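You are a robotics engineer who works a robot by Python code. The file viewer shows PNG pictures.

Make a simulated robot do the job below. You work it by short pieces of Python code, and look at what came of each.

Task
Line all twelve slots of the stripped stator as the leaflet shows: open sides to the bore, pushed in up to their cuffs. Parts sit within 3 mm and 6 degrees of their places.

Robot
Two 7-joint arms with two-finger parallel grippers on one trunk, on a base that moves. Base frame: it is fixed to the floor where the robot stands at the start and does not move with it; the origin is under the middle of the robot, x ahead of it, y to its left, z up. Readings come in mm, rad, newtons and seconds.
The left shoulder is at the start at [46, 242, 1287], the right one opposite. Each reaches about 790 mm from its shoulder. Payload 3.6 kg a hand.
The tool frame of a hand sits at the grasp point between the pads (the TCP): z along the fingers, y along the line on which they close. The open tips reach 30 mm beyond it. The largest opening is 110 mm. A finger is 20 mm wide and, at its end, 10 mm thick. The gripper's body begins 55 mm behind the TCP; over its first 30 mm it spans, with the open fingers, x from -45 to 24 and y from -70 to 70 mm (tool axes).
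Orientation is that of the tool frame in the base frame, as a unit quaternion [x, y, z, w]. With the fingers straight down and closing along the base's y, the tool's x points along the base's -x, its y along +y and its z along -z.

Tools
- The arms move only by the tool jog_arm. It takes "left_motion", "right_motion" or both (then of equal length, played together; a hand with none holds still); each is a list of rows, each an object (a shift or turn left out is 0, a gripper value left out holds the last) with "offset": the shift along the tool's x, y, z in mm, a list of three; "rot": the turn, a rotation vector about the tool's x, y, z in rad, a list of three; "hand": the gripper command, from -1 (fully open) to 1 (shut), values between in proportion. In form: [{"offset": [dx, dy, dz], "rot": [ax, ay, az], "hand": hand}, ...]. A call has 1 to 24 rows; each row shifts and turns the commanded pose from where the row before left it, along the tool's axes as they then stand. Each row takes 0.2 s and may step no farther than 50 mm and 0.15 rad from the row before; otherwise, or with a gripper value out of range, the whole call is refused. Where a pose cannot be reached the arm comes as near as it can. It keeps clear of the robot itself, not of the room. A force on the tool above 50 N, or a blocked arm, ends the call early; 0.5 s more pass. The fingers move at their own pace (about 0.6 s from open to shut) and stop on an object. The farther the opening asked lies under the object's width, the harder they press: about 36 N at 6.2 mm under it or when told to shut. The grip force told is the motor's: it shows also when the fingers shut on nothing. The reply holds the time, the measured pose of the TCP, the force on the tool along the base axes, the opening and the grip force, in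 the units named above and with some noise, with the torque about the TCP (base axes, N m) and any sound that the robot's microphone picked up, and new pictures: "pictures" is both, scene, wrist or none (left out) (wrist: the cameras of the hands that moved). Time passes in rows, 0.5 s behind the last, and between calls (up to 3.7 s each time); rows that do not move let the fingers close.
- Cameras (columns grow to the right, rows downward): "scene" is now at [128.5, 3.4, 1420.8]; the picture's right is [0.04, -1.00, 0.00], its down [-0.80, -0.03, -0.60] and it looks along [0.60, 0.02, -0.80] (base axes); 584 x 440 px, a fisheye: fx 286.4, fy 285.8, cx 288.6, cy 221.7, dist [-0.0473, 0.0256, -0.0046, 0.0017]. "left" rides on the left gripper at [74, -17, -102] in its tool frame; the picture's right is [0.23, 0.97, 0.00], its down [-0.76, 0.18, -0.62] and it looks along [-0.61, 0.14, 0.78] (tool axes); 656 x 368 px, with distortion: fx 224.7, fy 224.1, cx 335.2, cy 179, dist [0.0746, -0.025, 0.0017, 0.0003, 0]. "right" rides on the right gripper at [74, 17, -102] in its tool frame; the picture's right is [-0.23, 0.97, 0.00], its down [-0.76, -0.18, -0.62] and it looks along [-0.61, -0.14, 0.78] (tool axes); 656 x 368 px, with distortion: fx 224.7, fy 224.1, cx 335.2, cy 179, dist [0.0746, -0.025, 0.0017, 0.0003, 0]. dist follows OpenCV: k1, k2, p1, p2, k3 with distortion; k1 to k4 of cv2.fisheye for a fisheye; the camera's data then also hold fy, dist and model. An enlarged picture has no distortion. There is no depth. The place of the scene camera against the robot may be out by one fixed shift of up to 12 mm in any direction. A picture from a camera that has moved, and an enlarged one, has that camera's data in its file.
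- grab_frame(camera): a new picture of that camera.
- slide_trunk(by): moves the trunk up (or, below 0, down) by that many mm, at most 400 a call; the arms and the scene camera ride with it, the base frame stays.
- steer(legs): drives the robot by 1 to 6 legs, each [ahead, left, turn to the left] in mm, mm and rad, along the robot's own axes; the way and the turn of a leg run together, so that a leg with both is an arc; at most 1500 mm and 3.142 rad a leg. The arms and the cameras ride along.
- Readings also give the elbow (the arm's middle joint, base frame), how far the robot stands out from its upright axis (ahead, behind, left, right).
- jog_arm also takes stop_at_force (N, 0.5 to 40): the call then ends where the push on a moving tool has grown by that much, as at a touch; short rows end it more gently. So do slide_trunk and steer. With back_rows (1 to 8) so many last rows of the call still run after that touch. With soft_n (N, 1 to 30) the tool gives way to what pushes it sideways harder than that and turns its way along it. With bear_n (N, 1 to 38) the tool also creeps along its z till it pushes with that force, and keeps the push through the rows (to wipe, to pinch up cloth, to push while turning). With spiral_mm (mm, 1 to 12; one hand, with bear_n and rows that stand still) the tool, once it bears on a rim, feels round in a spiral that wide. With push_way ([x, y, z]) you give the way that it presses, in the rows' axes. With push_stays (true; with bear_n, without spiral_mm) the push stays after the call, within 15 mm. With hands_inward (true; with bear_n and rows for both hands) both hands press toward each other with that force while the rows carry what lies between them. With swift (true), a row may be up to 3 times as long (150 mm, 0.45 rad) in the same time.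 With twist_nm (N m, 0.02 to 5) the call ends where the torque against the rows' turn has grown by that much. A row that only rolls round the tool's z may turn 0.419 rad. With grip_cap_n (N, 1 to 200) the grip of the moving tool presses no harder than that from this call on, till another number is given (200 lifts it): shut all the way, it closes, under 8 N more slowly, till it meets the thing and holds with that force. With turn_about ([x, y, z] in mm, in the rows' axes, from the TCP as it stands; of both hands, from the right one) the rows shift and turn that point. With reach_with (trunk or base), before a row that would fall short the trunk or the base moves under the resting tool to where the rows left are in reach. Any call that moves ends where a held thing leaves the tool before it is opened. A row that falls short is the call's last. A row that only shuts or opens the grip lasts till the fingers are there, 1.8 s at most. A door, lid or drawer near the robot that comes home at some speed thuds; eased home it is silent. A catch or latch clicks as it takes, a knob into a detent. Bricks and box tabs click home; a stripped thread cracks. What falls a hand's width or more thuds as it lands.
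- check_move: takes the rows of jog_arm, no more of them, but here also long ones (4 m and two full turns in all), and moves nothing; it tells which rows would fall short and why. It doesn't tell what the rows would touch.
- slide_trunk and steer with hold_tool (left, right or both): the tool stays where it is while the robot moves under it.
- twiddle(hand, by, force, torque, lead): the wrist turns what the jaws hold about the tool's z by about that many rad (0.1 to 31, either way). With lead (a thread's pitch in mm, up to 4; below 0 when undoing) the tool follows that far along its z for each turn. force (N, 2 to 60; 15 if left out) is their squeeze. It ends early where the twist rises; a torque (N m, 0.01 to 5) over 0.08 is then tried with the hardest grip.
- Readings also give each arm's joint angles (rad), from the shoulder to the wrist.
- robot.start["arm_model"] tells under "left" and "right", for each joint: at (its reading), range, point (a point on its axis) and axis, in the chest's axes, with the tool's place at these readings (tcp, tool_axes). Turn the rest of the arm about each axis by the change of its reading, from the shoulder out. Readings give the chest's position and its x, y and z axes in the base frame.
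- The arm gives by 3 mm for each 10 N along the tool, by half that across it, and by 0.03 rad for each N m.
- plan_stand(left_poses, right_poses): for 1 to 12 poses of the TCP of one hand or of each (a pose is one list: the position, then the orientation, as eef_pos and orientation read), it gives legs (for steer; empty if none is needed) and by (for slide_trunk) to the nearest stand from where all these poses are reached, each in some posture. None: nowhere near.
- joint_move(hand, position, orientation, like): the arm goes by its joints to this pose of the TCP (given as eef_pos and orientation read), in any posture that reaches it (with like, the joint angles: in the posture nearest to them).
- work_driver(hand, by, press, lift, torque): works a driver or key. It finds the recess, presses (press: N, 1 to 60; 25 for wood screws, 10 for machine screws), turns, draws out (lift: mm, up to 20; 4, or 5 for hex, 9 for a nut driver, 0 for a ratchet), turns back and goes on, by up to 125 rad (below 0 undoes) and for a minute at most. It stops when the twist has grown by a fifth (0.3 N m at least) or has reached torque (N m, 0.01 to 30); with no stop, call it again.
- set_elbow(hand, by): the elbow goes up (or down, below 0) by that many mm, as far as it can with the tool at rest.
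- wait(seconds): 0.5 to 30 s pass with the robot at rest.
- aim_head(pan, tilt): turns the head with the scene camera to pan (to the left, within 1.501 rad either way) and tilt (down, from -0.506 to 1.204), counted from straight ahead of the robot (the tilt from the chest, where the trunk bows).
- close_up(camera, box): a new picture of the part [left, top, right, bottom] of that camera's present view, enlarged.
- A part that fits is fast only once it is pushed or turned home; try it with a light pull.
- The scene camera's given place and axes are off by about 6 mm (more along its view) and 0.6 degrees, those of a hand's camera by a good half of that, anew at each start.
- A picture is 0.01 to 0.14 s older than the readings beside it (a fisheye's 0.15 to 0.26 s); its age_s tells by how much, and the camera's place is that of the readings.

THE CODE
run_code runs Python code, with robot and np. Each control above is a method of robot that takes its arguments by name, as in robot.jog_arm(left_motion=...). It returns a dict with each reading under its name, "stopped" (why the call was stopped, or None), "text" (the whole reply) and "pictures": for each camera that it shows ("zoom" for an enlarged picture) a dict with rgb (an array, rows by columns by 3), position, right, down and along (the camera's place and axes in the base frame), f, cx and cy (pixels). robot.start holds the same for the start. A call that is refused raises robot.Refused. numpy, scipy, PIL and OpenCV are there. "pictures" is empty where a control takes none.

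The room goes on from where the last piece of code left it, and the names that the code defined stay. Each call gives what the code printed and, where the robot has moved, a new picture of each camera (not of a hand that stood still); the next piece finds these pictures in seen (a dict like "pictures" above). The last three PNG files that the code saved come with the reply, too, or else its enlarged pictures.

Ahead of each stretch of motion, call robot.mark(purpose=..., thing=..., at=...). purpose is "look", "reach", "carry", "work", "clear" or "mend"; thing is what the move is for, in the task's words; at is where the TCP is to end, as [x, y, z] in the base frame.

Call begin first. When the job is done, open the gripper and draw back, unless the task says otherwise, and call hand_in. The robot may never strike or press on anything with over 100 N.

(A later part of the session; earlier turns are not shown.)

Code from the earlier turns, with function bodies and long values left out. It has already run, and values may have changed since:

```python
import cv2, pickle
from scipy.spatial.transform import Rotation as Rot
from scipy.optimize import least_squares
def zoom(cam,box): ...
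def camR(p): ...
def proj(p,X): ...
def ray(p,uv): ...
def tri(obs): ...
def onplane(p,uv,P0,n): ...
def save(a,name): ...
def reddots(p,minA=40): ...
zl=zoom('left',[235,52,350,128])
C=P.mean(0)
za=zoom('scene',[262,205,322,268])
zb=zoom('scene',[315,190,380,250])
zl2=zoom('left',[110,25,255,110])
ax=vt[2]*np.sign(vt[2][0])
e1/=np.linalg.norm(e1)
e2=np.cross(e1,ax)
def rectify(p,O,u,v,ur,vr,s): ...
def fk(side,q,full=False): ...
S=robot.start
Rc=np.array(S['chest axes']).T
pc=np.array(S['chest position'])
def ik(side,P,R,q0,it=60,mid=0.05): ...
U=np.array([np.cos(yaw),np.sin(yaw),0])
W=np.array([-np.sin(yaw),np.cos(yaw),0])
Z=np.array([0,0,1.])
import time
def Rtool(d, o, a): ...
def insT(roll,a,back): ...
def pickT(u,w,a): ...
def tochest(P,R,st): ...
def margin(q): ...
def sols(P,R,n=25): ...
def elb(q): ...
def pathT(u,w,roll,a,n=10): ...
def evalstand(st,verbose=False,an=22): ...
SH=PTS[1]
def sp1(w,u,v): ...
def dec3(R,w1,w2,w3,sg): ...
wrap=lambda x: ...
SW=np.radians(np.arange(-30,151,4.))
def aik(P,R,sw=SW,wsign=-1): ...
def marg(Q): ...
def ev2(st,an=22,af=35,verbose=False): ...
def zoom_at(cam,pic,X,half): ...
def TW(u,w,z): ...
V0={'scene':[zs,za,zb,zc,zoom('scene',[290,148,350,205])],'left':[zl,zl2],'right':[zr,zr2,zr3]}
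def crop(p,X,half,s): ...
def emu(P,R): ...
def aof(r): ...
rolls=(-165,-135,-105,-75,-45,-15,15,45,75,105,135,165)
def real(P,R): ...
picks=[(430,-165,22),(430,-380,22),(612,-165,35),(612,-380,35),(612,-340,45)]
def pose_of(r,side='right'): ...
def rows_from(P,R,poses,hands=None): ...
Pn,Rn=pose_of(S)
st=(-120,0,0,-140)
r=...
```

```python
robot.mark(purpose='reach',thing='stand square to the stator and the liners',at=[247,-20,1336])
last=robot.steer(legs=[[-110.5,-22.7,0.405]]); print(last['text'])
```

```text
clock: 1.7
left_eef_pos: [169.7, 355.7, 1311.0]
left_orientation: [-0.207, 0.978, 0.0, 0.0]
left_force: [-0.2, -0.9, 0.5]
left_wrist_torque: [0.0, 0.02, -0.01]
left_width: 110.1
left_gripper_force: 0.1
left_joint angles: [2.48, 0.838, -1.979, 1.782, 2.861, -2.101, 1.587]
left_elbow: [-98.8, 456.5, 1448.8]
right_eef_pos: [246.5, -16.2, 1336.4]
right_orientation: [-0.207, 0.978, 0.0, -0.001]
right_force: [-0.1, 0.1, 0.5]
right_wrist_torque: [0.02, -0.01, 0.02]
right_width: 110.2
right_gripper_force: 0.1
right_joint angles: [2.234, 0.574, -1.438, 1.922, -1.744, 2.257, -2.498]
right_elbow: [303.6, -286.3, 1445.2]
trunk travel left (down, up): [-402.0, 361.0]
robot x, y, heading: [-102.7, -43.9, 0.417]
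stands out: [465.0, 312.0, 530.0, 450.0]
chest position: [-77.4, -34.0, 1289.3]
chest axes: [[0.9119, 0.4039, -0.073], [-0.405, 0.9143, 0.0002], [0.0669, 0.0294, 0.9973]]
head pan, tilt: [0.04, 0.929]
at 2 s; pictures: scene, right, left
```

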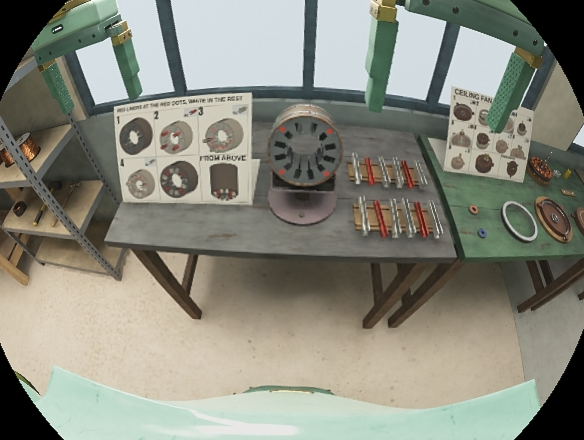

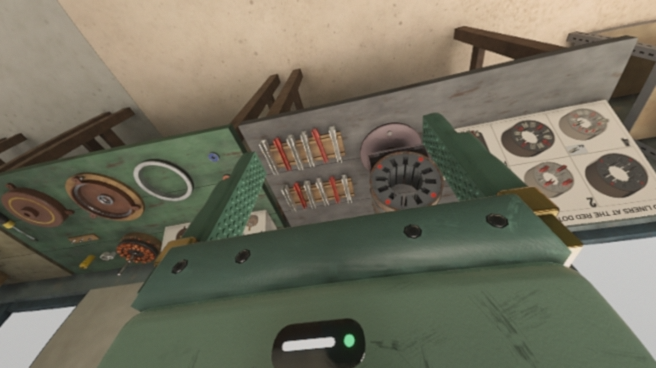

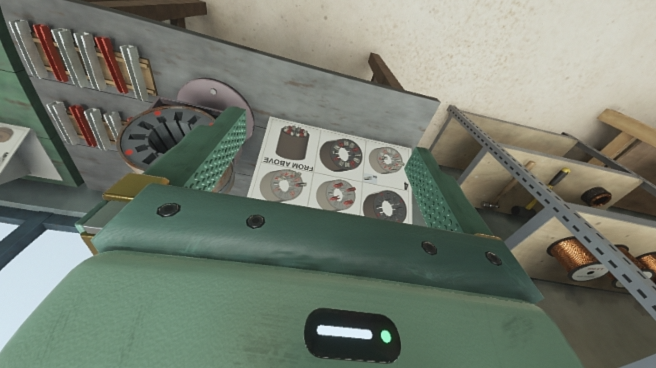

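```python
def grab(cam): return robot.grab_frame(camera=cam)['pictures'][cam]
def survey(cams=('scene','left','right')):
    V={}
    for cam in cams:
        p=grab(cam); V[cam]=[zoom_at(cam,p,C,42 if cam=='scene' else 36),zoom_at(cam,p,TW(478,-272,845),52 if cam=='scene' else 42),zoom_at(cam,p,TW(660,-272,845),45 if cam=='scene' else 34)]
    return V
V1=survey()
lf=zoom('scene',[190,98,255,160]); lf2=zoom('scene',[118,155,200,205])
robot.mark(purpose='reach',thing='working height for the liners and the stator',at=[246,-16,1206])
last=robot.slide_trunk(by=-130); print(last['text'])
save(np.hstack([lf['rgb'],lf2['rgb']]),'leaf.png')
```

```text
clock: 3.9
left_eef_pos: [196.3, 368.4, 1150.7]
left_orientation: [-0.207, 0.977, -0.01, -0.041]
left_force: [0.7, 1.1, 1.4]
left_wrist_torque: [0.02, -0.02, 0.0]
left_width: 110.1
left_gripper_force: 0.1
left_joint angles: [2.604, 0.82, -2.115, 1.805, 2.862, -2.005, 1.497]
left_elbow: [-59.7, 469.5, 1322.8]
right_eef_pos: [244.3, -15.4, 1206.5]
right_orientation: [-0.207, 0.978, 0.0, 0.001]
right_force: [-0.4, -0.6, -0.4]
right_wrist_torque: [0.0, 0.0, 0.01]
right_width: 110.2
right_gripper_force: 0.1
right_joint angles: [2.374, 0.595, -1.401, 2.028, -1.644, 2.213, -2.372]
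right_elbow: [334.3, -282.5, 1320.1]
trunk travel left (down, up): [-272.0, 491.0]
robot x, y, heading: [-102.6, -43.7, 0.415]
stands out: [510.0, 312.0, 529.0, 457.0]
chest position: [-45.8, -18.4, 1159.1]
chest axes: [[0.9009, 0.398, -0.1732], [-0.4041, 0.9147, 0.0], [0.1585, 0.07, 0.9849]]
head pan, tilt: [0.04, 0.929]
the left hand was carried 30.0 mm aside
at 4 s; pictures: scene, right, left, leaf.png
```

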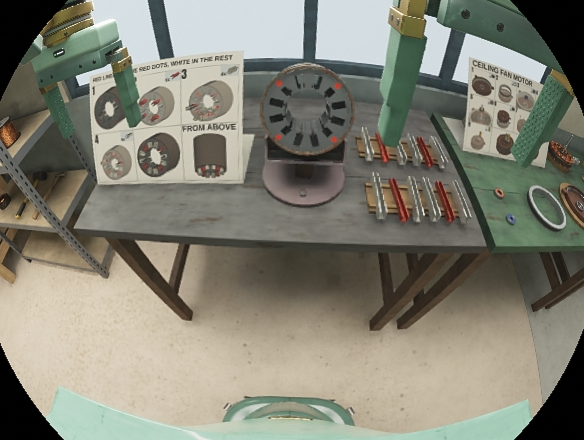

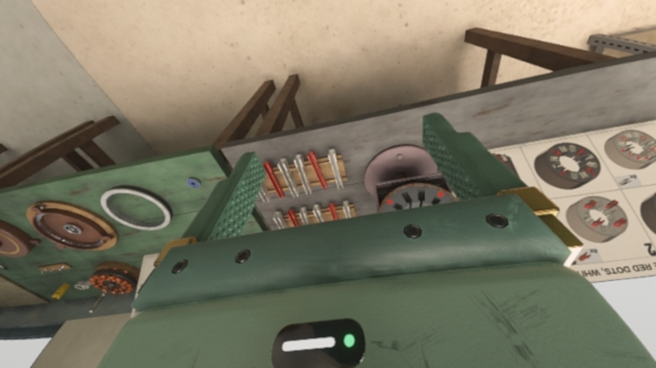

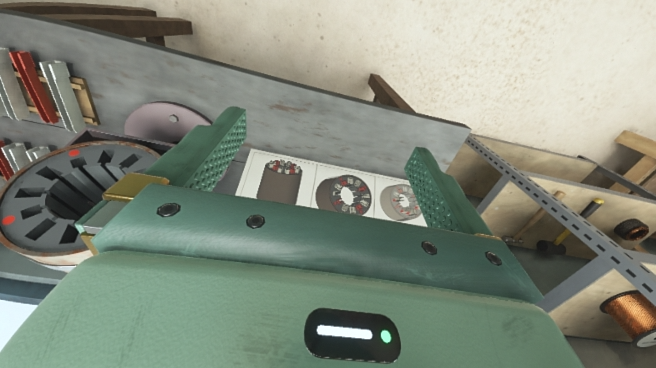

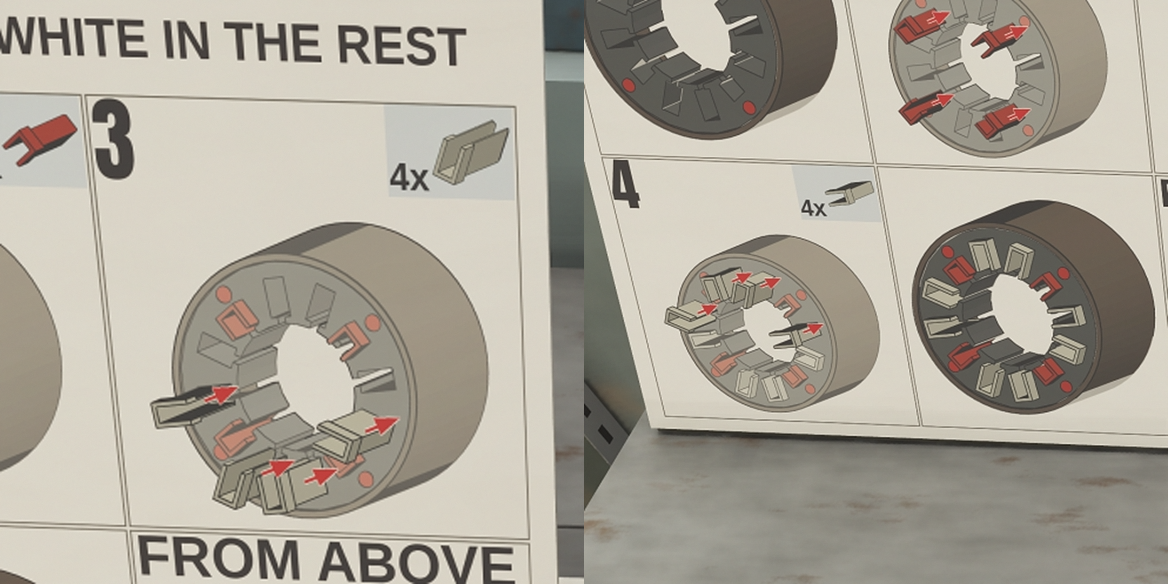

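```python
V2=survey()
from scipy.ndimage import map_coordinates, gaussian_filter
def rv(v): return Rot.from_rotvec(v).as_matrix()
def corr(p,c):
    # camera correction c: shift(3, camera axes), rot(3, camera axes)
    R=camR(p); u_,s_,v_=np.linalg.svd(R); R=u_@v_; R2=R@rv(c[3:6]); q=dict(p); q['position']=p['position']+R@c[:3]; q['right'],q['down'],q['along']=R2.T; return q
def pj(p,X):
    c=(X-p['position'])@camR(p); return np.c_[p['f']*c[:,0]/c[:,2]+p['cx'],p['f']*c[:,1]/c[:,2]+p['cy']]
# stator frame: x into the stator, y left, z up; origin at face centre. roll r: open side o=Rx(r) z
def slot_axes(r):
    r=np.radians(r); return np.array([0,np.cos(r),np.sin(r)]),np.array([0,-np.sin(r),np.cos(r)])
REDS=(45,135,-45,-135)
def stator_edges(d,skip=()):
    hw,ri,rw,rr=d[:4]; E=[];N=[];ID=[]
    for r in rolls:
        if r in skip: continue
        y,o=slot_axes(r); ro=rr if r in REDS else rw
        for s in (1,-1): E.append([s*hw*y-o*ri,s*hw*y-o*ro]);N.append(s*y);ID.append(r)
        E.append([hw*y-o*ro,-hw*y-o*ro]);N.append(-o);ID.append(r)
        for s in (1,-1): E.append([s*3.2*y-o*ri,s*(hw-0.6)*y-o*ri]);N.append(o);ID.append(r)
    return np.array(E),np.array(N),np.array(ID)
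def stator_dots(d): return np.array([-slot_axes(r)[1]*d[4]+[-0.1,0,0] for r in REDS])
def sm(p):
    if 'sm' not in p: p['sm']=np.stack([gaussian_filter(p['rgb'][...,k].astype(np.float32),0.7) for k in range(3)])
    return p['sm']
def profiles(p,q,n,t,rad):
    s=np.arange(-rad-1,rad+1.01,0.25); im=sm(p); out=0
    for k in (-1.5,0,1.5):
        xy=q[:,None]+s[None,:,None]*n[:,None]+k*t[:,None]
        out=out+np.stack([map_coordinates(im[c],[xy[...,1],xy[...,0]],order=1,mode='nearest') for c in range(3)],-1)/3
    return s,out
def find_edges(p,q,t,rad,pol=None,thr=4,near=0.5):
    n=np.c_[-t[:,1],t[:,0]]; s,pr=profiles(p,q,n,t,rad)
    g=pr[:,4:]-pr[:,:-4]; s=s[2:-2]; G=np.linalg.norm(g,axis=-1)/1.732
    if pol is not None: G=G*((g.sum(-1)*pol[:,None])>=0)
    Wt=G*np.exp(-near*(s/rad)**2)[None]; pk=np.zeros(G.shape,bool); pk[:,2:-2]=(G[:,2:-2]>=G[:,1:-3])&(G[:,2:-2]>=G[:,3:-1])
    i=np.clip((Wt*pk).argmax(1),2,len(s)-3); k=np.arange(len(q)); a,b,c=G[k,i-2],G[k,i],G[k,i+2]
    off=s[i]+0.5*np.clip(0.5*(a-c)/np.minimum(a-2*b+c,-1e-6),-1,1)
    h,w=p['rgb'].shape[:2]; ok=(b>thr)&pk[k,i]&(q[:,0]>4)&(q[:,0]<w-5)&(q[:,1]>4)&(q[:,1]<h-5)
    gr=((pr[...,1]-pr[...,0])>0.2*pr[...,1]+4).any(1)
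    return q+off[:,None]*n,n,ok&~gr,b
def sample(E,step):
    ii=[];ff=[]
    for i,e in enumerate(E):
        L=np.linalg.norm(e[1]-e[0]); k=int(np.clip(round(L/step),2,14)); m_=min(0.3,1.0/L)
        ii+=[i]*k; ff+=list(np.linspace(m_,1-m_,k))
    return np.array(ii),np.array(ff)
def epts(E,ii,ff): return E[ii,0]*(1-ff[:,None])+E[ii,1]*ff[:,None]
def match_stator(p,O,R,d,rad,skip=(),visf=None):
    E,N,ID=stator_edges(d); ii,ff=sample(E,2.5); X=epts(E,ii,ff)@R.T+O; q=pj(p,X)
    t=pj(p,X+(E[ii,1]-E[ii,0])@R.T*0.01)-q; t/=np.linalg.norm(t,axis=1)[:,None]
    nn=pj(p,X+N[ii]@R.T*0.1)-q; pol=np.sign(-t[:,1]*nn[:,0]+t[:,0]*nn[:,1])
    e,n,ok,b=find_edges(p,q,t,rad,pol,thr=5); ok&=~np.isin(ID[ii],skip)
    if visf is not None: ok&=visf(p,X)
    return ii[ok],ff[ok],e[ok],n[ok]
sd=np.array([6.65,43.8,67.9,59.5,70.8]); So=C.copy(); SR=np.array([ax,-e1,e2]).T
views=[]
for k,V in enumerate((V0,V1,V2)):
    for cam in V: views.append({'cam':cam,'k':k,'pics':V[cam],'c':np.zeros(6)})
def match_dots(p,O,R,d,tol=30):
    q=pj(p,stator_dots(d)@R.T+O); got=[]; dd=reddots(p); h,w=p['rgb'].shape[:2]
    for j in range(4):
        X=stator_dots(d)[j]; th=np.linspace(0,6.28,24); cq=pj(p,(X+5.3*np.c_[0*th,np.cos(th),np.sin(th)])@R.T+O); A=cv2.contourArea(cq.astype(np.float32))
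        for c,a in dd:
            if np.linalg.norm(c-q[j])<tol and 0.8*A<a<1.2*A: got.append((j,c))
    return got
ims=[]
for v in views:
    p=v['pics'][0]; sm(p); got=match_dots(p,So,SR,sd); v['dots']=got; c=np.zeros(6)
    def rd(c): return np.concatenate([pj(corr(p,c),(stator_dots(sd)@SR.T+So)[[j]])[0]-uv for j,uv in got]+[c[:3]/4,c[3:]/0.008])
    c=least_squares(rd,c,x_scale=[1,1,1,.002,.002,.002]).x
    for rad in (5,3,2):
        ii,ff,e,n=match_stator(corr(p,c),So,SR,sd,rad); X=epts(stator_edges(sd)[0],ii,ff)@SR.T+So
        f=lambda c: np.r_[((pj(corr(p,c),X)-e)*n).sum(1),rd(c)]
        o=least_squares(f,c,x_scale=[1,1,1,.002,.002,.002],loss='soft_l1',f_scale=0.5); c=o.x
    v['c']=c; print(v['cam'],v['k'],len(got),len(ii),c,np.median(np.abs(o.fun)).round(2))
def draw(p,segs,s=1,col=(0,255,0),im=None):
    if im is None: im=cv2.resize(p['rgb'],None,fx=s,fy=s,interpolation=cv2.INTER_CUBIC)
    for e in segs:
        q=((pj(p,e)+0.5)*s-0.5)*16; cv2.line(im,tuple(int(x) for x in q[0]),tuple(int(x) for x in q[1]),col,1,cv2.LINE_AA,4)
    return im
v=views[6]; save(draw(corr(v['pics'][0],v['c']),stator_edges(sd)[0]@SR.T+So,1.7),'o1.png')
v=views[7]; save(draw(corr(v['pics'][0],v['c']),stator_edges(sd)[0]@SR.T+So,1.7),'o2.png')
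```

```text
scene 0 4 302 [-0.277  5.144 10.379  0.007 -0.002  0.003] 0.14
left 0 4 296 [-0.821 -1.215 -2.992 -0.009  0.001 -0.   ] 0.12
right 0 4 280 [-3.826 -4.084 -1.978 -0.005  0.008  0.005] 0.22
scene 1 4 272 [-0.269  7.235  8.946  0.009  0.001 -0.   ] 0.13
left 1 2 171 [ 0.269 -2.662 -2.191 -0.009 -0.003 -0.001] 0.14
right 1 4 285 [-2.518 -3.632 -1.171 -0.007  0.005  0.003] 0.22
scene 2 4 251 [ 0.8    1.449 14.515  0.004  0.001  0.   ] 0.14
left 2 0 46 [ 4.128 -0.752 -3.31   0.    -0.001 -0.004] 0.36
right 2 2 84 [ 0.163  1.353 -1.692  0.001  0.001  0.002] 0.19
at 4 s; pictures: o1.png, o2.png
```

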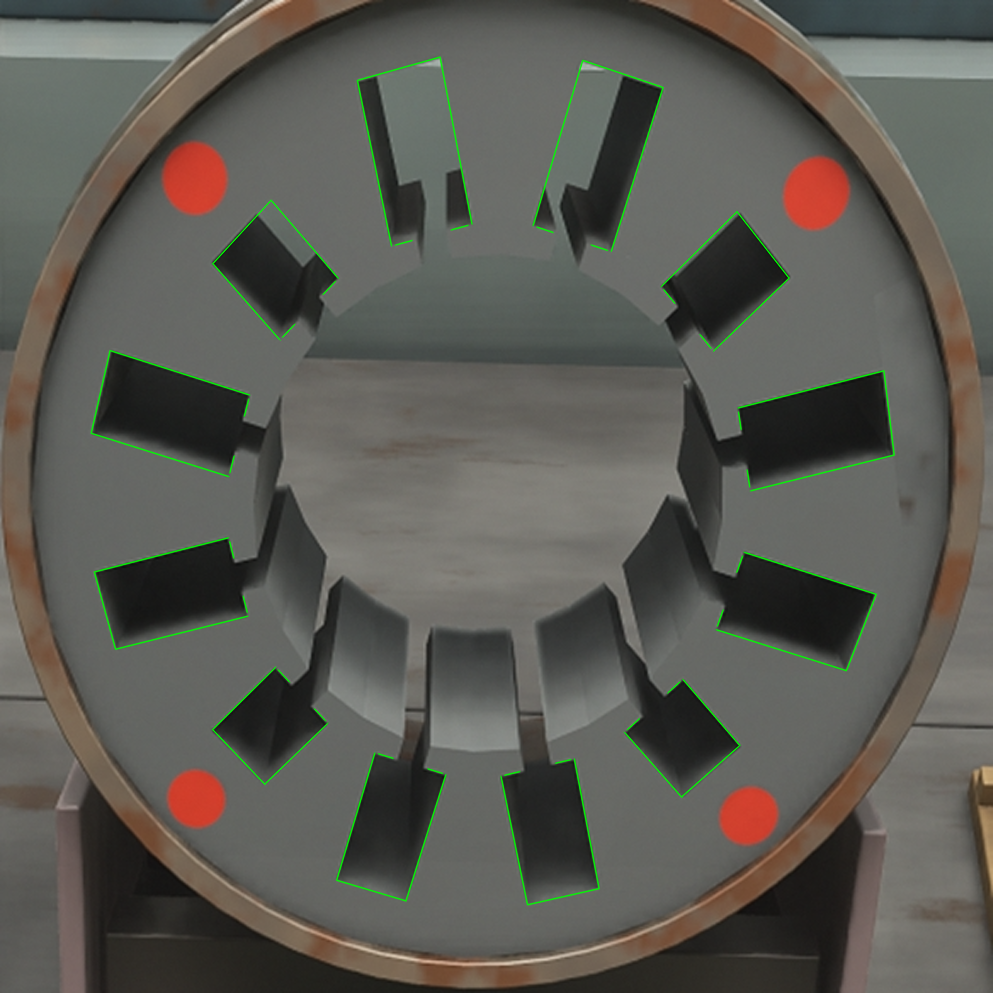

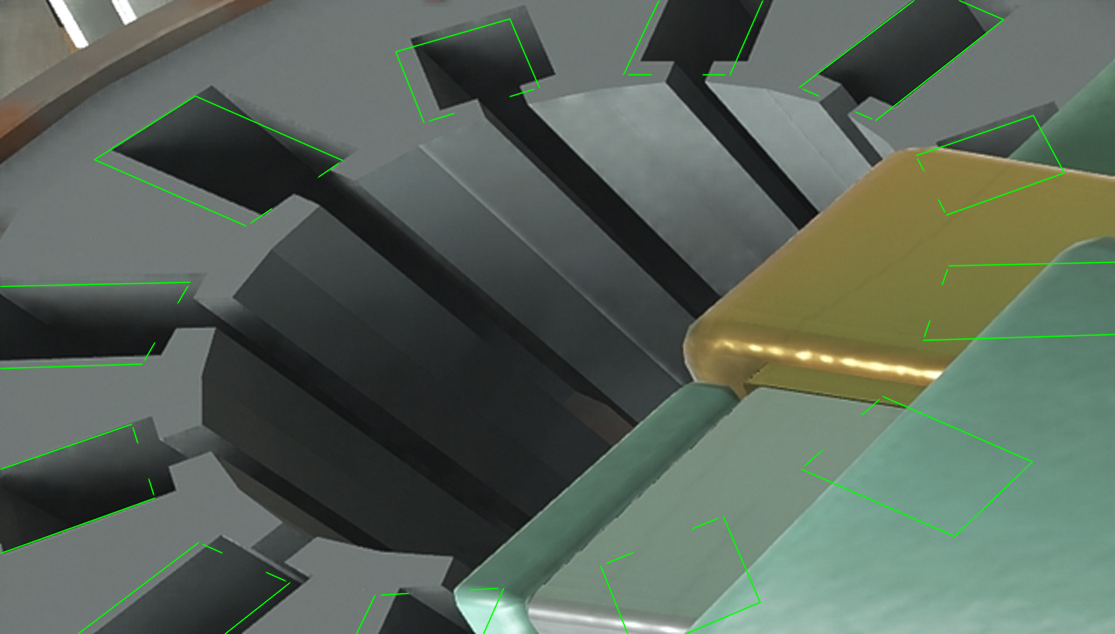

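```python
def zoom_pts(cam,pic,X,mg=6):
    q=proj(pic,X); h,w=pic['rgb'].shape[:2]
    lo=np.maximum(q.min(0)-mg,0); hi=np.minimum(q.max(0)+mg,[w,h])
    return zoom(cam,[lo[0],lo[1],hi[0],hi[1]])
ring=lambda r,x=0: np.array([[x,r*np.cos(t),r*np.sin(t)] for t in np.linspace(0,6.28,24)])
pl=grab('left'); views[7]['pics'][0]=zoom_pts('left',pl,ring(75)@SR.T+So)
def pnp_stator(p,c0,rads=(5,3,2),skip=(),visf=None,usedots=True,ps=(4,0.008)):
    sm(p); c=np.array(c0,float); got=match_dots(corr(p,c),So,SR,sd) if usedots else []
    def rd(c): return np.concatenate([pj(corr(p,c),(stator_dots(sd)@SR.T+So)[[j]])[0]-uv for j,uv in got]+[(c-c0)[:3]/ps[0],(c-c0)[3:]/ps[1]])
    c=least_squares(rd,c,x_scale=[1,1,1,.002,.002,.002]).x
    for rad in rads:
        ii,ff,e,n=match_stator(corr(p,c),So,SR,sd,rad,skip,visf); X=epts(stator_edges(sd)[0],ii,ff)@SR.T+So
        f=lambda c: np.r_[((pj(corr(p,c),X)-e)*n).sum(1),rd(c)]
        o=least_squares(f,c,x_scale=[1,1,1,.002,.002,.002],loss='soft_l1',f_scale=0.5); c=o.x
    return c,got,len(ii),np.median(np.abs(o.fun)).round(2)
v=views[7]; v['c'],v['dots'],n_,m_=pnp_stator(v['pics'][0],views[4]['c']); print(v['c'],len(v['dots']),n_,m_)
v=views[3]; a_=rectify(corr(v['pics'][1],v['c']),Z*854,-W,U,(130,420),(390,570),4); b_=rectify(corr(v['pics'][2],v['c']),Z*854,-W,U,(130,420),(570,750),4)
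save(np.vstack([b_,a_]),'o1.png')
```

```text
[-0.605 -0.072 -1.    -0.008 -0.001  0.001] 2 208 0.14
at 4 s; pictures: o1.png
```

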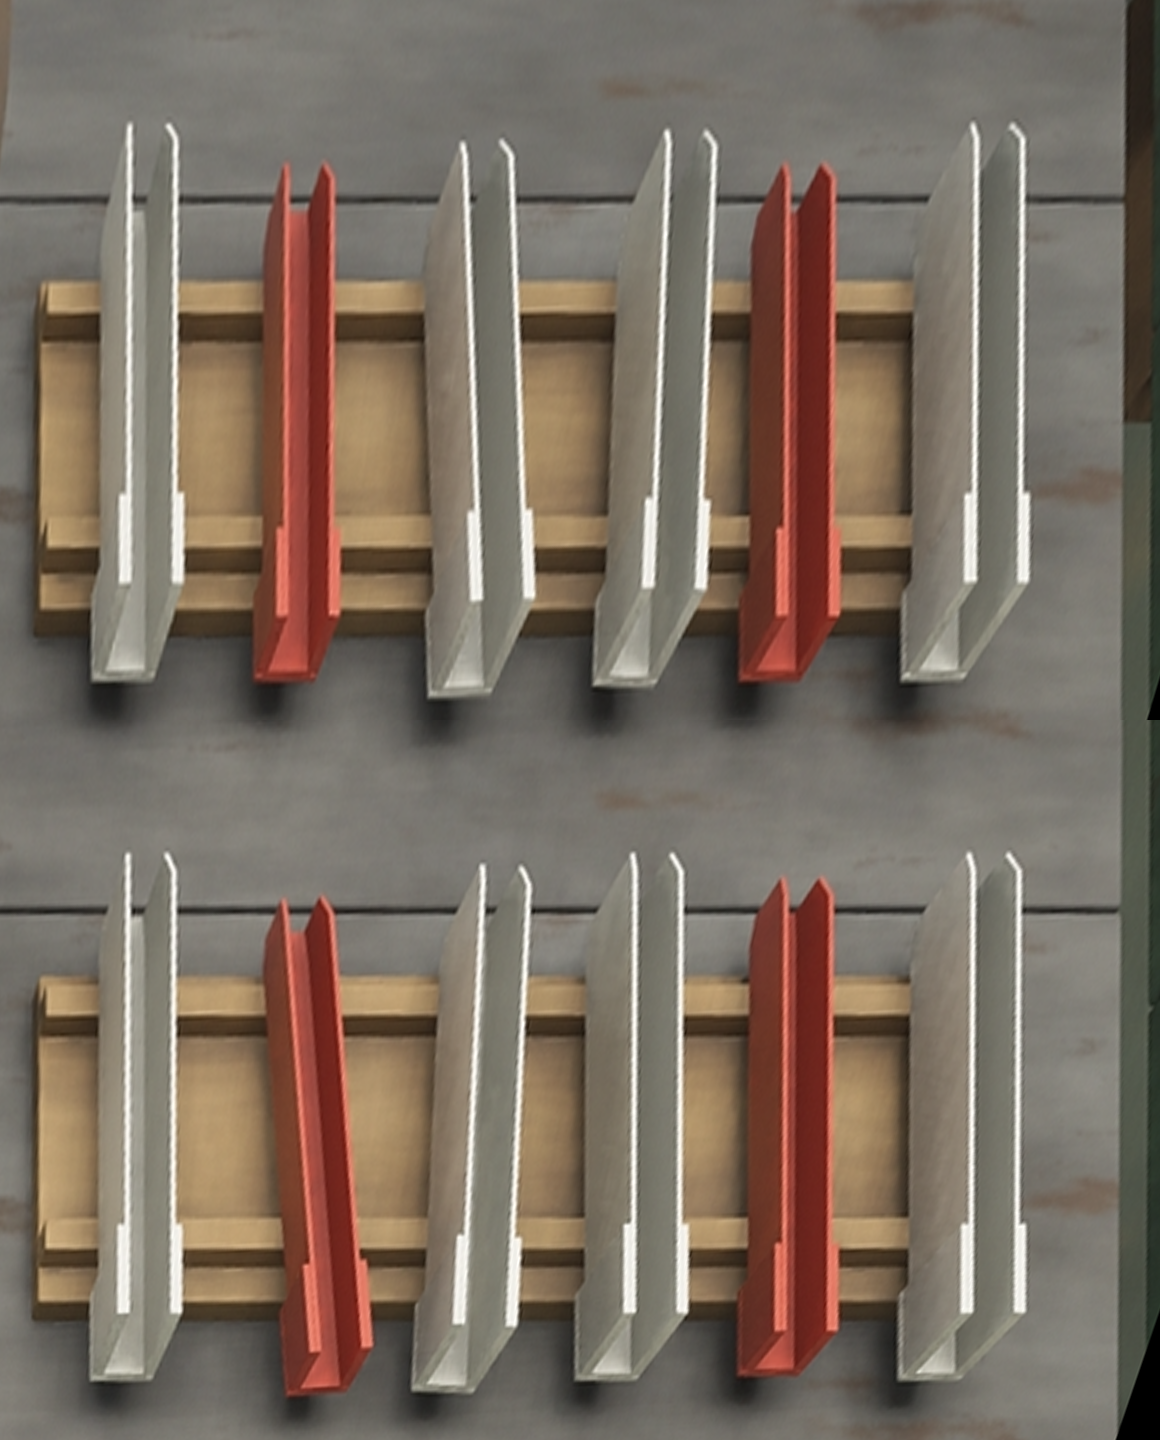

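```python
from scipy.spatial import ConvexHull
# ld: L,Lc,wb,t,wc,Hw,Hr,Lt,tw,th,tb,cb,ct
ld=np.array([117,22,6.25,1.3,8,23.2,15,7,0.8,1.5,1.5,1.0,0.])
def liner_geom(ld,red,solids=False):
    L,Lc,wb,t,wc,Hw,Hr,Lt,tw,th,tb,cb,ct=ld; H=Hr if red else Hw; wi=wb-t; Lb=L-Lt; E=[];N=[];Hc=H+ct
    def add(a,b,n=(0,0,0)): E.append([a,b]);N.append(n)
    for s in (1,-1):
        add((Lc,s*wb,H),(Lb,s*wb,H),(0,-s,0)); add((Lc,s*wi,H),(Lb,s*wi,H),(0,s,0))
        add((0,s*wc,Hc),(Lc,s*wc,Hc),(0,-s,0)); add((0,s*wi,H),(Lc,s*wi,H),(0,s,0))
        add((Lb,s*wb,H),(L,s*(wb-tw),H-th),(0,-s,0)); add((Lb,s*wi,H),(L,s*(wi-tw),H-th),(0,s,0))
        add((0,s*wi,H),(0,s*wc,H),(1,0,0)); add((Lc,s*wb,Hc),(Lc,s*wc,Hc),(-1,0,0)); add((L,s*(wb-tw),H-th),(L,s*(wi-tw),H-th),(-1,0,0))
        add((L,s*(wb-tw),H-th),(L,s*(wb-tw),tb)); add((L,s*(wi-tw),H-th),(L,s*(wi-tw),tb+t))
        add((Lc,s*wb,0),(Lb,s*wb,0)); add((Lb,s*wb,0),(L,s*(wb-tw),tb)); add((0,s*wi,t),(Lb,s*wi,t))
        add((0,s*wc,-cb),(0,s*wc,Hc)); add((0,s*wi,t),(0,s*wi,H)); add((0,s*wc,-cb),(Lc,s*wc,-cb)); add((Lc,s*wc,-cb),(Lc,s*wc,Hc))
    add((0,wc,-cb),(0,-wc,-cb)); add((0,wi,t),(0,-wi,t)); add((L,wi-tw,tb+t),(L,tw-wi,tb+t))
    add((L,wb-tw,tb),(L,tw-wb,tb)); add((Lc,wc,-cb),(Lc,-wc,-cb))
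    E=np.array(E,float);N=np.array(N,float)
    if not solids: return E,N
    def bx(x0,x1,y0,y1,z0,z1,y2=None,y3=None,z2=None,z3=None):
        if y2 is None: y2,y3,z2,z3=y0,y1,z0,z1
        return hull([(x0,y,z) for y in (y0,y1) for z in (z0,z1)]+[(x1,y,z) for y in (y2,y3) for z in (z2,z3)])
    So_=[bx(0,Lb,-wb,wb,0,t),bx(0,Lc,-wc,wc,-cb,t),bx(Lb,L,-wb,wb,0,t,tw-wb,wb-tw,tb,tb+t)]
    for s in (1,-1): So_+=[bx(0,Lb,s*wi,s*wb,0,H),bx(0,Lc,s*wb,s*wc,-cb,Hc),bx(Lb,L,s*wi,s*wb,0,H,s*(wi-tw),s*(wb-tw),tb,H-th)]
    return E,N,So_
def hull(pts): return np.unique(ConvexHull(np.array(pts,float)).equations.round(6),axis=0)
def occl(X,cam,solids,shrink=0.03):
    D=cam-X; hit=np.zeros(len(X),bool)
    for eq in solids:
        a=X@eq[:,:3].T+eq[:,3]+shrink; b=D@eq[:,:3].T; b=np.where(np.abs(b)<1e-9,1e-9,b); t=-a/b
        t0=np.maximum(np.where(b<0,t,-1e9).max(1),0); t1=np.minimum(np.where(b>0,t,1e9).min(1),1); hit|=t0<t1
    return hit
_lg={}
def liner_samples(p,O,R,red,others=(),step=2.5,usepol=True,visf=None):
    key=(ld.tobytes(),red)
    if key not in _lg: _lg[key]=liner_geom(ld,red,True)
    E,N,sol=_lg[key]; ii,ff=sample(E,step); Xl=epts(E,ii,ff); cl=R.T@(p['position']-O)
    vis=~occl(Xl,cl,sol); X=Xl@R.T+O
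    for (O2,R2,red2) in others:
        vis&=~occl((X-O2)@R2,R2.T@(p['position']-O2),[BOXL[red2]])
    if visf is not None: vis&=visf(p,X)
    q=pj(p,X); h,w=p['rgb'].shape[:2]; vis&=(q[:,0]>4)&(q[:,0]<w-5)&(q[:,1]>4)&(q[:,1]<h-5)
    ii,ff,X,q=ii[vis],ff[vis],X[vis],q[vis]
    if len(ii)==0: return ii,ff,q,q,ff
    t=pj(p,X+(E[ii,1]-E[ii,0])@R.T*0.01)-q; t/=np.linalg.norm(t,axis=1)[:,None]
    nn=pj(p,X+N[ii]@R.T*0.1)-q; pol=np.sign(-t[:,1]*nn[:,0]+t[:,0]*nn[:,1])*(1 if usepol else 0)
    return ii,ff,q,t,pol
BOXL={r:hull([(x,y,z) for x in (0,117) for y in (-8,8) for z in (0,15.5 if r else 23.7)]) for r in (True,False)}
def shift_search(p,q,t,pol,rad):
    im=sm(p); gx=np.gradient(im,axis=2); gy=np.gradient(im,axis=1); n=np.c_[-t[:,1],t[:,0]]; h,w=im.shape[1:]
    dx,dy=np.meshgrid(np.arange(-rad,rad+1),np.arange(-rad,rad+1)); dx=dx.ravel();dy=dy.ravel()
    x=np.clip(np.round(q[:,0])[None]+dx[:,None],0,w-1).astype(int); y=np.clip(np.round(q[:,1])[None]+dy[:,None],0,h-1).astype(int)
    g=gx[:,y,x]*n[:,0]+gy[:,y,x]*n[:,1]; G=np.linalg.norm(g,axis=0)*(g.sum(0)*pol>=0); sc_=np.sqrt(G).mean(1); i=sc_.argmax()
    return np.array([dx[i],dy[i]]),sc_[i]/np.median(sc_)
init={'F0':(151,583,150,123),'F1':(308,615,307,163),'F2':(502,600,483,141),'F3':(675,588,687,130),'F4':(808,616,806,163),'F5':(996,582,994,123),
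'N0':(150,1313,148,853),'N1':(340,1349,303,897),'N2':(485,1325,503,866),'N3':(656,1313,654,853),'N4':(806,1330,803,877),'N5':(994,1312,991,853)}
isred=lambda k:k[1] in '14'
pcam=corr(views[3]['pics'][1],views[3]['c'])['position']; zb0=830.8; LN={}
for k,(x0,y0,x1,y1) in init.items():
    H=ld[6] if isred(k) else ld[5]; pp=[]
    for x,y,h in ((x0,y0,H),(x1,y1,H-1.5)):
        X=TW(750-y/4,-130-x/4,854); pp.append(pcam+(X-pcam)*(zb0+h-pcam[2])/(X[2]-pcam[2]))
    d=pp[1]-pp[0]; LN[k]=np.array([pp[0][0],pp[0][1],np.arctan2(d[1],d[0])])
def lpose(v,z): return np.array([v[0],v[1],z]),rv([0,0,v[2]])
def match_rack(v,rad,search=0,keys=None,visf=None):
    out=[]
    for pi,p0 in enumerate(v['pics']):
        if pi==0 and v.get('st',True): continue
        sm(p0); p=corr(p0,v['c'])
        for k in (keys or v.get('keys',LN)):
            oth=[lpose(LN[j],zb0)+(isred(j),) for j in v.get('keys',LN) if j[0]==k[0] and abs(int(j[1])-int(k[1]))==1]
            ii,ff,q,t,pol=liner_samples(p,*lpose(LN[k],zb0),isred(k),oth,step=5,visf=visf)
            if len(ii)<50: continue
            if search:
                sh,sc_=shift_search(p,q,t,pol,search)
                if sc_<1.6: continue
                q=q+sh
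            e,n,ok,b=find_edges(p,q,t,rad,pol)
            if ok.sum()>30: out.append((pi,k,ii[ok],ff[ok],e[ok],n[ok]))
    return out
CAMS=['scene','left','right']; CC={'scene':np.array([0,5,10,.007,0,0.]),'left':np.zeros(6),'right':np.zeros(6)}
ld0=ld.copy()
def bundle(views,fitdims=True,iters=6):
    global So,SR,sd,ld,zb0
    keys=list(LN); nv=len(views)
    x=np.concatenate([So,np.zeros(3),sd,ld,[zb0]]+[LN[k] for k in keys]+[CC[c] for c in CAMS]+[v['c'] for v in views]); SR0=SR.copy()
    iL=25; iC=iL+3*len(keys); iV=iC+18
    def rview(x,j):
        v=views[j]; c=x[iV+6*j:iV+6*j+6]; out=[]; ps=[corr(p,c) for p in v['pics']]
        if v.get('ms') is not None:
            R=SR0@rv(x[3:6]); ii,ff,e,n=v['ms']; out.append(((pj(ps[0],epts(stator_edges(x[6:11])[0],ii,ff)@R.T+x[:3])-e)*n).sum(1))
            for jj,uv in v['dots']: out.append(pj(ps[0],(stator_dots(x[6:11])@R.T+x[:3])[[jj]])[0]-uv)
        Es={r:liner_geom(x[11:24],r)[0] for r in (True,False)}
        for pi,k,ii,ff,e,n in v['ml']:
            a=iL+3*keys.index(k); O,R=lpose(x[a:a+3],x[24]); out.append(((pj(ps[pi],epts(Es[isred(k)],ii,ff)@R.T+O)-e)*n).sum(1))
        return np.concatenate(out)
    def rprior(x):
        out=[(x[11:24]-ld0)/(1 if fitdims else 1e-3)]
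        for i,cn in enumerate(CAMS):
            c=x[iC+6*i:iC+6*i+6]; out+=[c[:3]/(7 if cn=='scene' else 2.5),c[3:]/(0.007 if cn=='scene' else 0.004)]
        for j,v in enumerate(views):
            i=CAMS.index(v['cam']); d=x[iV+6*j:iV+6*j+6]-x[iC+6*i:iC+6*i+6]; s=v.get('sig',(1.2,0.002) if v['k']<2 else (0.5,0.001)); out+=[d[:3]/s[0],d[3:]/s[1]]
        return np.concatenate(out)
    for it in range(iters):
        Hs=np.zeros((len(x),len(x))); g=np.zeros(len(x)); meds=[]
        def acc(f,idx,robust):
            r=f(x); J=np.zeros((len(r),len(idx)))
            for a,i in enumerate(idx):
                y=x.copy(); y[i]+=1e-5; J[:,a]=(f(y)-r)/1e-5
            w=1/(1+(r/0.5)**2)/0.7**2 if robust else np.ones(len(r))
            Hs[np.ix_(idx,idx)]+=J.T@(J*w[:,None]); g[idx]+=J.T@(w*r); return r
        for j,v in enumerate(views):
            used=sorted({m_[1] for m_ in v['ml']}); idx=list(range(25))+[iL+3*keys.index(k)+a for k in used for a in range(3)]+list(range(iV+6*j,iV+6*j+6))
            meds.append(np.median(np.abs(acc(lambda y:rview(y,j),idx,True))))
        acc(rprior,list(range(len(x))),False)
        x=x-np.linalg.solve(Hs+1e-6*np.eye(len(x)),g)
    So=x[:3];SR=SR0@rv(x[3:6]);sd=x[6:11];ld=x[11:24];zb0=x[24]
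    for i,k in enumerate(keys): LN[k]=x[iL+3*i:iL+3*i+3]
    for i,cn in enumerate(CAMS): CC[cn]=x[iC+6*i:iC+6*i+6]
    for j,v in enumerate(views): v['c']=x[iV+6*j:iV+6*j+6]
    sg=np.sqrt(np.diag(np.linalg.inv(Hs+1e-6*np.eye(len(x)))))
    return np.array(meds),sg
def report(sg):
    print('So',So,sg[:6],'ypr',Rot.from_matrix(SR).as_euler('ZYX',degrees=True),'sd',sd); print('ld',ld,'zb',zb0,sg[24])
    for c in CAMS: print(c,CC[c][:3],CC[c][3:]*1000)
t=time.time()
for search,rad in ((12,2.5),(3,2),(0,1.5)):
    for v in views:
        v['ms']=match_stator(corr(v['pics'][0],v['c']),So,SR,sd,2); v['ml']=match_rack(v,rad,search)
    meds,sg=bundle(views,iters=6 if search>5 else 3); print(meds,[len(v['ml']) for v in views],time.time()-t); report(sg)
for v in views: print(v['cam'],v['k'],(v['c']-CC[v['cam']])*[1,1,1,1e3,1e3,1e3])
def drawliner(p,O,R,red,s,im=None,visf=None):
    if im is None: im=cv2.resize(p['rgb'],None,fx=s,fy=s,interpolation=cv2.INTER_CUBIC)
    ii,ff,q,t,pol=liner_samples(p,O,R,red,step=1.5,visf=visf)
    for a in q: cv2.circle(im,(int(((a[0]+.5)*s-.5)*16),int(((a[1]+.5)*s-.5)*16)),16,(0,60,255),-1,cv2.LINE_AA,4)
    return im
for nm,v,pi in (('o1.png',views[0],1),('o2.png',views[1],1)):
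    p=corr(v['pics'][pi],v['c']); im=None
    for k in LN: im=drawliner(p,*lpose(LN[k],zb0),isred(k),2,im)
    save(im,nm)
```

```text
[0.14  0.142 0.204 0.156 0.109 0.248 0.097 0.103 0.216] [27, 11, 22, 24, 10, 18, 23, 5, 17] 17.888808488845825
So [ 465.615  192.087 1017.424] [1.806 1.676 1.967 0.001 0.    0.002] ypr [23.288 20.018  0.024] sd [ 6.648 44.005 67.78  59.788 70.382]
ld [115.705  22.006   6.354   1.337   8.041  22.971  14.992   7.276   0.863   2.751   1.132   1.473  -0.115] zb 832.7211789566986 2.301920153105663
scene [ 0.957  1.275 11.661] [-3.11   0.168  0.155]
left [-0.657 -0.364 -1.262] [ 0.411  0.634 -0.933]
right [-2.156 -0.699 -1.307] [2.742 3.351 1.355]
[0.143 0.142 0.186 0.155 0.1   0.239 0.093 0.106 0.211] [27, 11, 16, 24, 10, 19, 23, 5, 17] 26.857986450195312
So [ 465.567  192.164 1017.399] [1.806 1.676 1.967 0.001 0.001 0.002] ypr [23.28  20.023  0.038] sd [ 6.648 44.004 67.773 59.786 70.377]
ld [115.739  22.007   6.355   1.345   8.042  22.971  14.991   7.325   0.865   2.797   1.083   1.503  -0.114] zb 832.6820363187319 2.302152751585632
scene [ 0.907  1.255 11.688] [-3.18   0.005  0.414]
left [-0.565 -0.316 -1.291] [ 0.454  0.723 -0.716]
right [-2.143 -0.779 -1.255] [2.793 3.54  1.618]
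[0.138 0.144 0.194 0.152 0.102 0.24  0.094 0.096 0.209] [27, 11, 22, 24, 10, 19, 23, 5, 17] 34.24553847312927
So [ 465.521  192.092 1017.417] [1.806 1.675 1.967 0.001 0.    0.002] ypr [23.288 20.03   0.03 ] sd [ 6.648 44.    67.767 59.78  70.369]
ld [115.726  22.005   6.352   1.336   8.04   22.96   14.987   7.32    0.861   2.801   1.069   1.514  -0.117] zb 832.7589236640162 2.3013949975106103
scene [ 0.912  1.221 11.679] [-3.288  0.145  0.247]
left [-0.628 -0.352 -1.252] [ 0.582  0.635 -0.845]
right [-2.136 -0.706 -1.283] [2.905 3.408 1.393]
scene 0 [-1.063  1.002 -1.968  1.097 -0.099 -0.024]
left 0 [-0.026  0.89   0.825  1.193 -0.243 -1.347]
right 0 [-0.759 -0.678 -0.286  0.685 -0.191 -0.254]
scene 1 [-0.284  2.635 -3.019  2.918 -0.031 -0.755]
left 1 [ 0.532 -1.28  -0.897 -0.775 -1.061 -0.792]
right 1 [-0.629  0.137  0.206 -0.4    1.052 -0.217]
scene 2 [ 0.238 -0.625  0.925 -1.071  0.035  0.2  ]
left 2 [-0.113  0.054 -0.038 -0.068  0.366  0.482]
right 2 [ 0.156  0.066 -0.037  0.11  -0.002  0.205]
at 4 s; pictures: o1.png, o2.png
```

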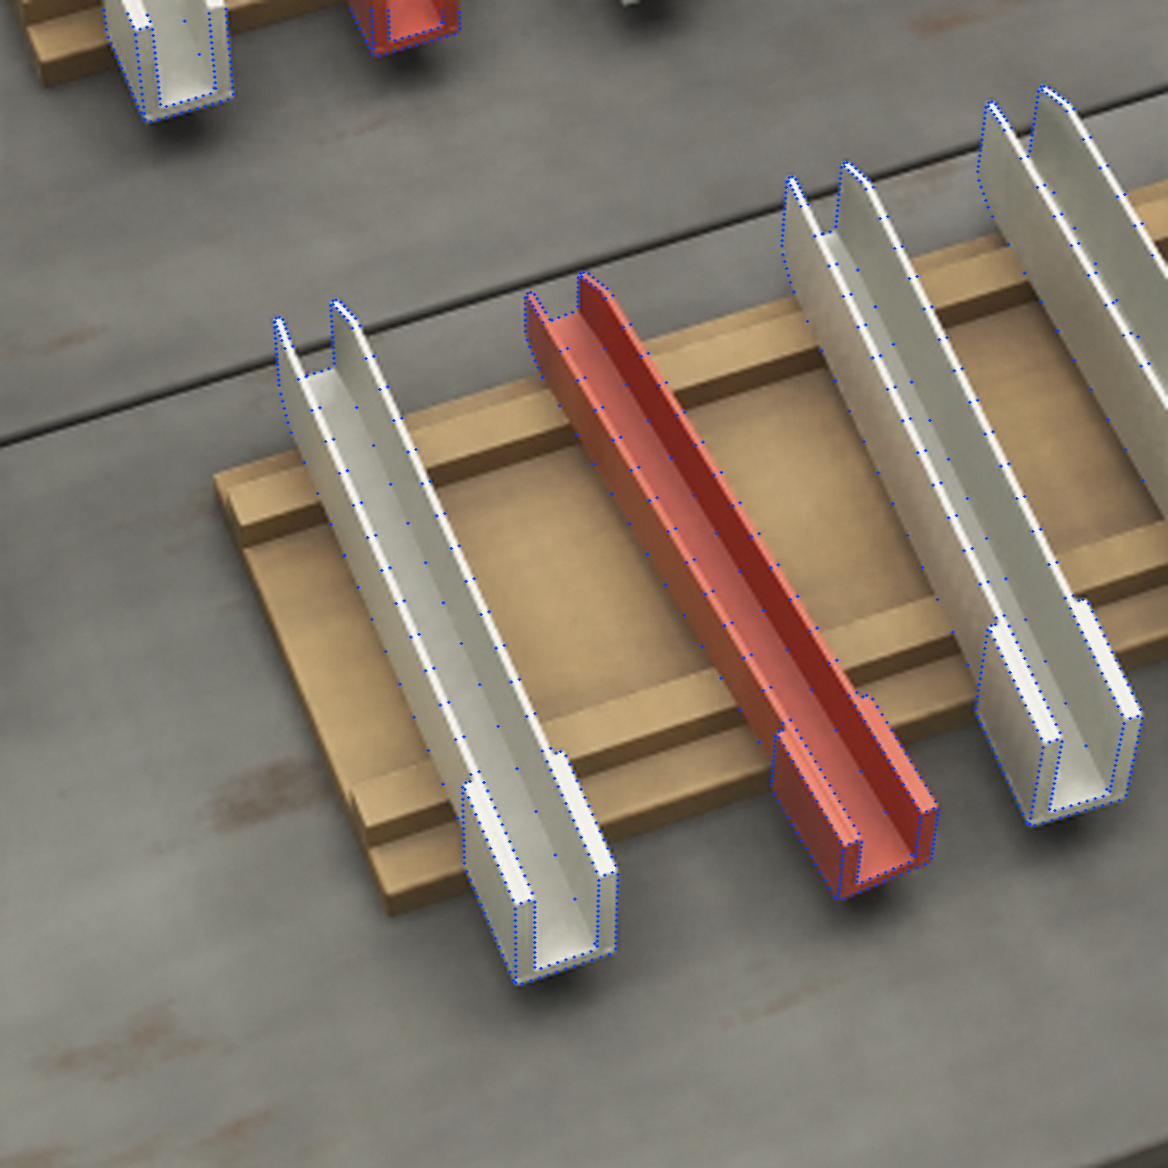

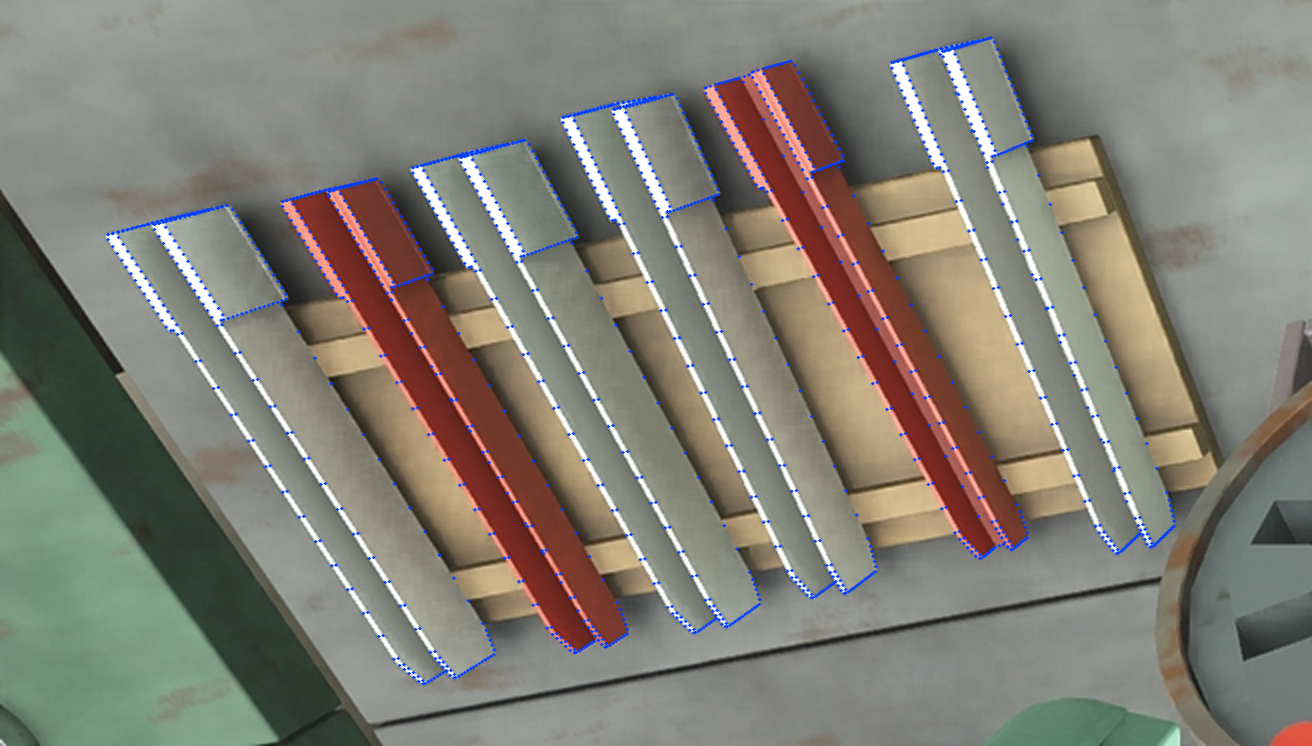

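```python
yaw=np.radians(23.29); U=np.array([np.cos(yaw),np.sin(yaw),0]); W=np.array([-np.sin(yaw),np.cos(yaw),0]); B=np.array([U,W,Z]).T
for k in LN: print(k,(np.r_[LN[k][:2],0]@B)[:2],np.degrees(LN[k][2]-yaw).round(2))
print('stator',So@B)
cv=lambda j,p: corr(p,views[j]['c'])
print('table seam/edge',tri([(cv(0,zb),(396,99)),(cv(1,zl2),(188,363))]), 'rack corner',tri([(cv(0,za),(194,449)),(cv(1,zl2),(547,68))]))
p2=cv(6,V2['scene'][0]); 
print('cradle R',[(x@B if len(x)==3 else x) for x in tri([(p2,(878/1.7,833/1.7)),(cv(1,zl),(162,57))])])
def chest(r): return np.array(r['chest axes']).T,np.array(r['chest position'])
Rc,pc=chest(last)
def toC(P,R): return Rc.T@(P-pc),Rc.T@R
def grasp_pose(k,a,xf,zf):
    O,R=lpose(LN[k],zb0); Rt=Rtool(R[:,0],Z,np.radians(a)); return O+R@np.array([xf,0,zf])-30*Rt[:,2],Rt
Pg,Rg=grasp_pose('N1',22,14.5,5); Ppre=Pg-30*Rg[:,2]+Z*45
Q=aik(*toC(Ppre,Rg)); M=marg(Q)
for i in range(8,36,4): print(np.degrees(SW[i]).round(),Q[i],M[i].round(2))
q0=np.array(last['right_joint angles']); q1=Q[22]
for s in np.linspace(0,1,11):
    p,r=fk('right',q0+(q1-q0)*s); print((Rc@p+pc)@B,(Rc@r)[:,2]@B,(Rc@r)[:,0]@B)
```

```text
F0 [ 596.173 -167.216] -0.05
F1 [ 596.129 -209.122] -0.06
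F2 [ 591.968 -254.351] 2.14
F3 [ 594.626 -296.836] -1.99
F4 [ 596.088 -334.788] -0.07
F5 [ 596.057 -376.67 ] -0.05
N0 [ 416.622 -167.184] -0.03
N1 [ 413.214 -217.925] 4.46
N2 [ 413.624 -250.501] -2.51
N3 [ 416.548 -292.887] -0.03
N4 [ 417.732 -335.098] -0.01
N5 [ 416.501 -376.686] -0.02
stator [ 503.539   -7.62  1017.417]
table seam/edge (array([ 678.813, -183.534,  814.254]), array([0.141, 0.141])) rack corner (array([463.745,  39.205, 823.276]), array([0.5, 0.5]))
cradle R [array([468.856, -70.01 , 977.714]), array([8.155, 8.155])]
2.0 [-0.025  0.031 -0.03   2.345  0.354 -1.123 -2.854] 0.15
18.0 [-0.001  0.278 -0.162  2.345  0.255 -1.123 -2.53 ] 0.17
34.0 [ 0.063  0.52  -0.315  2.345  0.172 -1.154 -2.2  ] 0.17
50.0 [ 0.187  0.747 -0.518  2.345  0.115 -1.213 -1.873] 0.17
66.0 [ 0.419  0.943 -0.821  2.345  0.087 -1.293 -1.552] 0.17
82.0 [ 0.823  1.067 -1.293  2.345  0.09  -1.387 -1.239] 0.17
98.0 [ 1.34   1.063 -1.875  2.345  0.122 -1.489 -0.932] 0.17
[ 216.849 -111.014 1207.69 ] [ 0.002  0.    -1.   ] [-1.    -0.009 -0.002]
[ 217.733  -69.31  1176.661] [-0.144  0.272 -0.951] [-0.982 -0.161  0.102]
[ 210.589  -28.292 1165.173] [-0.298  0.545 -0.783] [-0.95  -0.25   0.188]
[ 209.372    3.566 1173.179] [-0.386  0.775 -0.5  ] [-0.919 -0.278  0.279]
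[ 225.745   19.7   1190.934] [-0.344  0.925 -0.159] [-0.881 -0.259  0.397]
[ 263.372   16.516 1202.589] [-0.151  0.977  0.152] [-0.81  -0.211  0.548]
[ 315.665   -6.31  1192.557] [0.157 0.926 0.342] [-0.681 -0.15   0.717]
[ 367.871  -46.253 1151.845] [0.502 0.787 0.36 ] [-0.483 -0.09   0.871]
[ 402.476  -98.854 1081.78 ] [0.789 0.58  0.204] [-0.223 -0.04   0.974]
[ 405.643 -158.836  993.747] [ 0.94   0.333 -0.069] [ 0.074 -0.001  0.997]
[ 372.178 -221.101  905.234] [ 0.924  0.072 -0.375] [0.373 0.029 0.927]
at 4 s; pictures: none, as the robot has not moved
```

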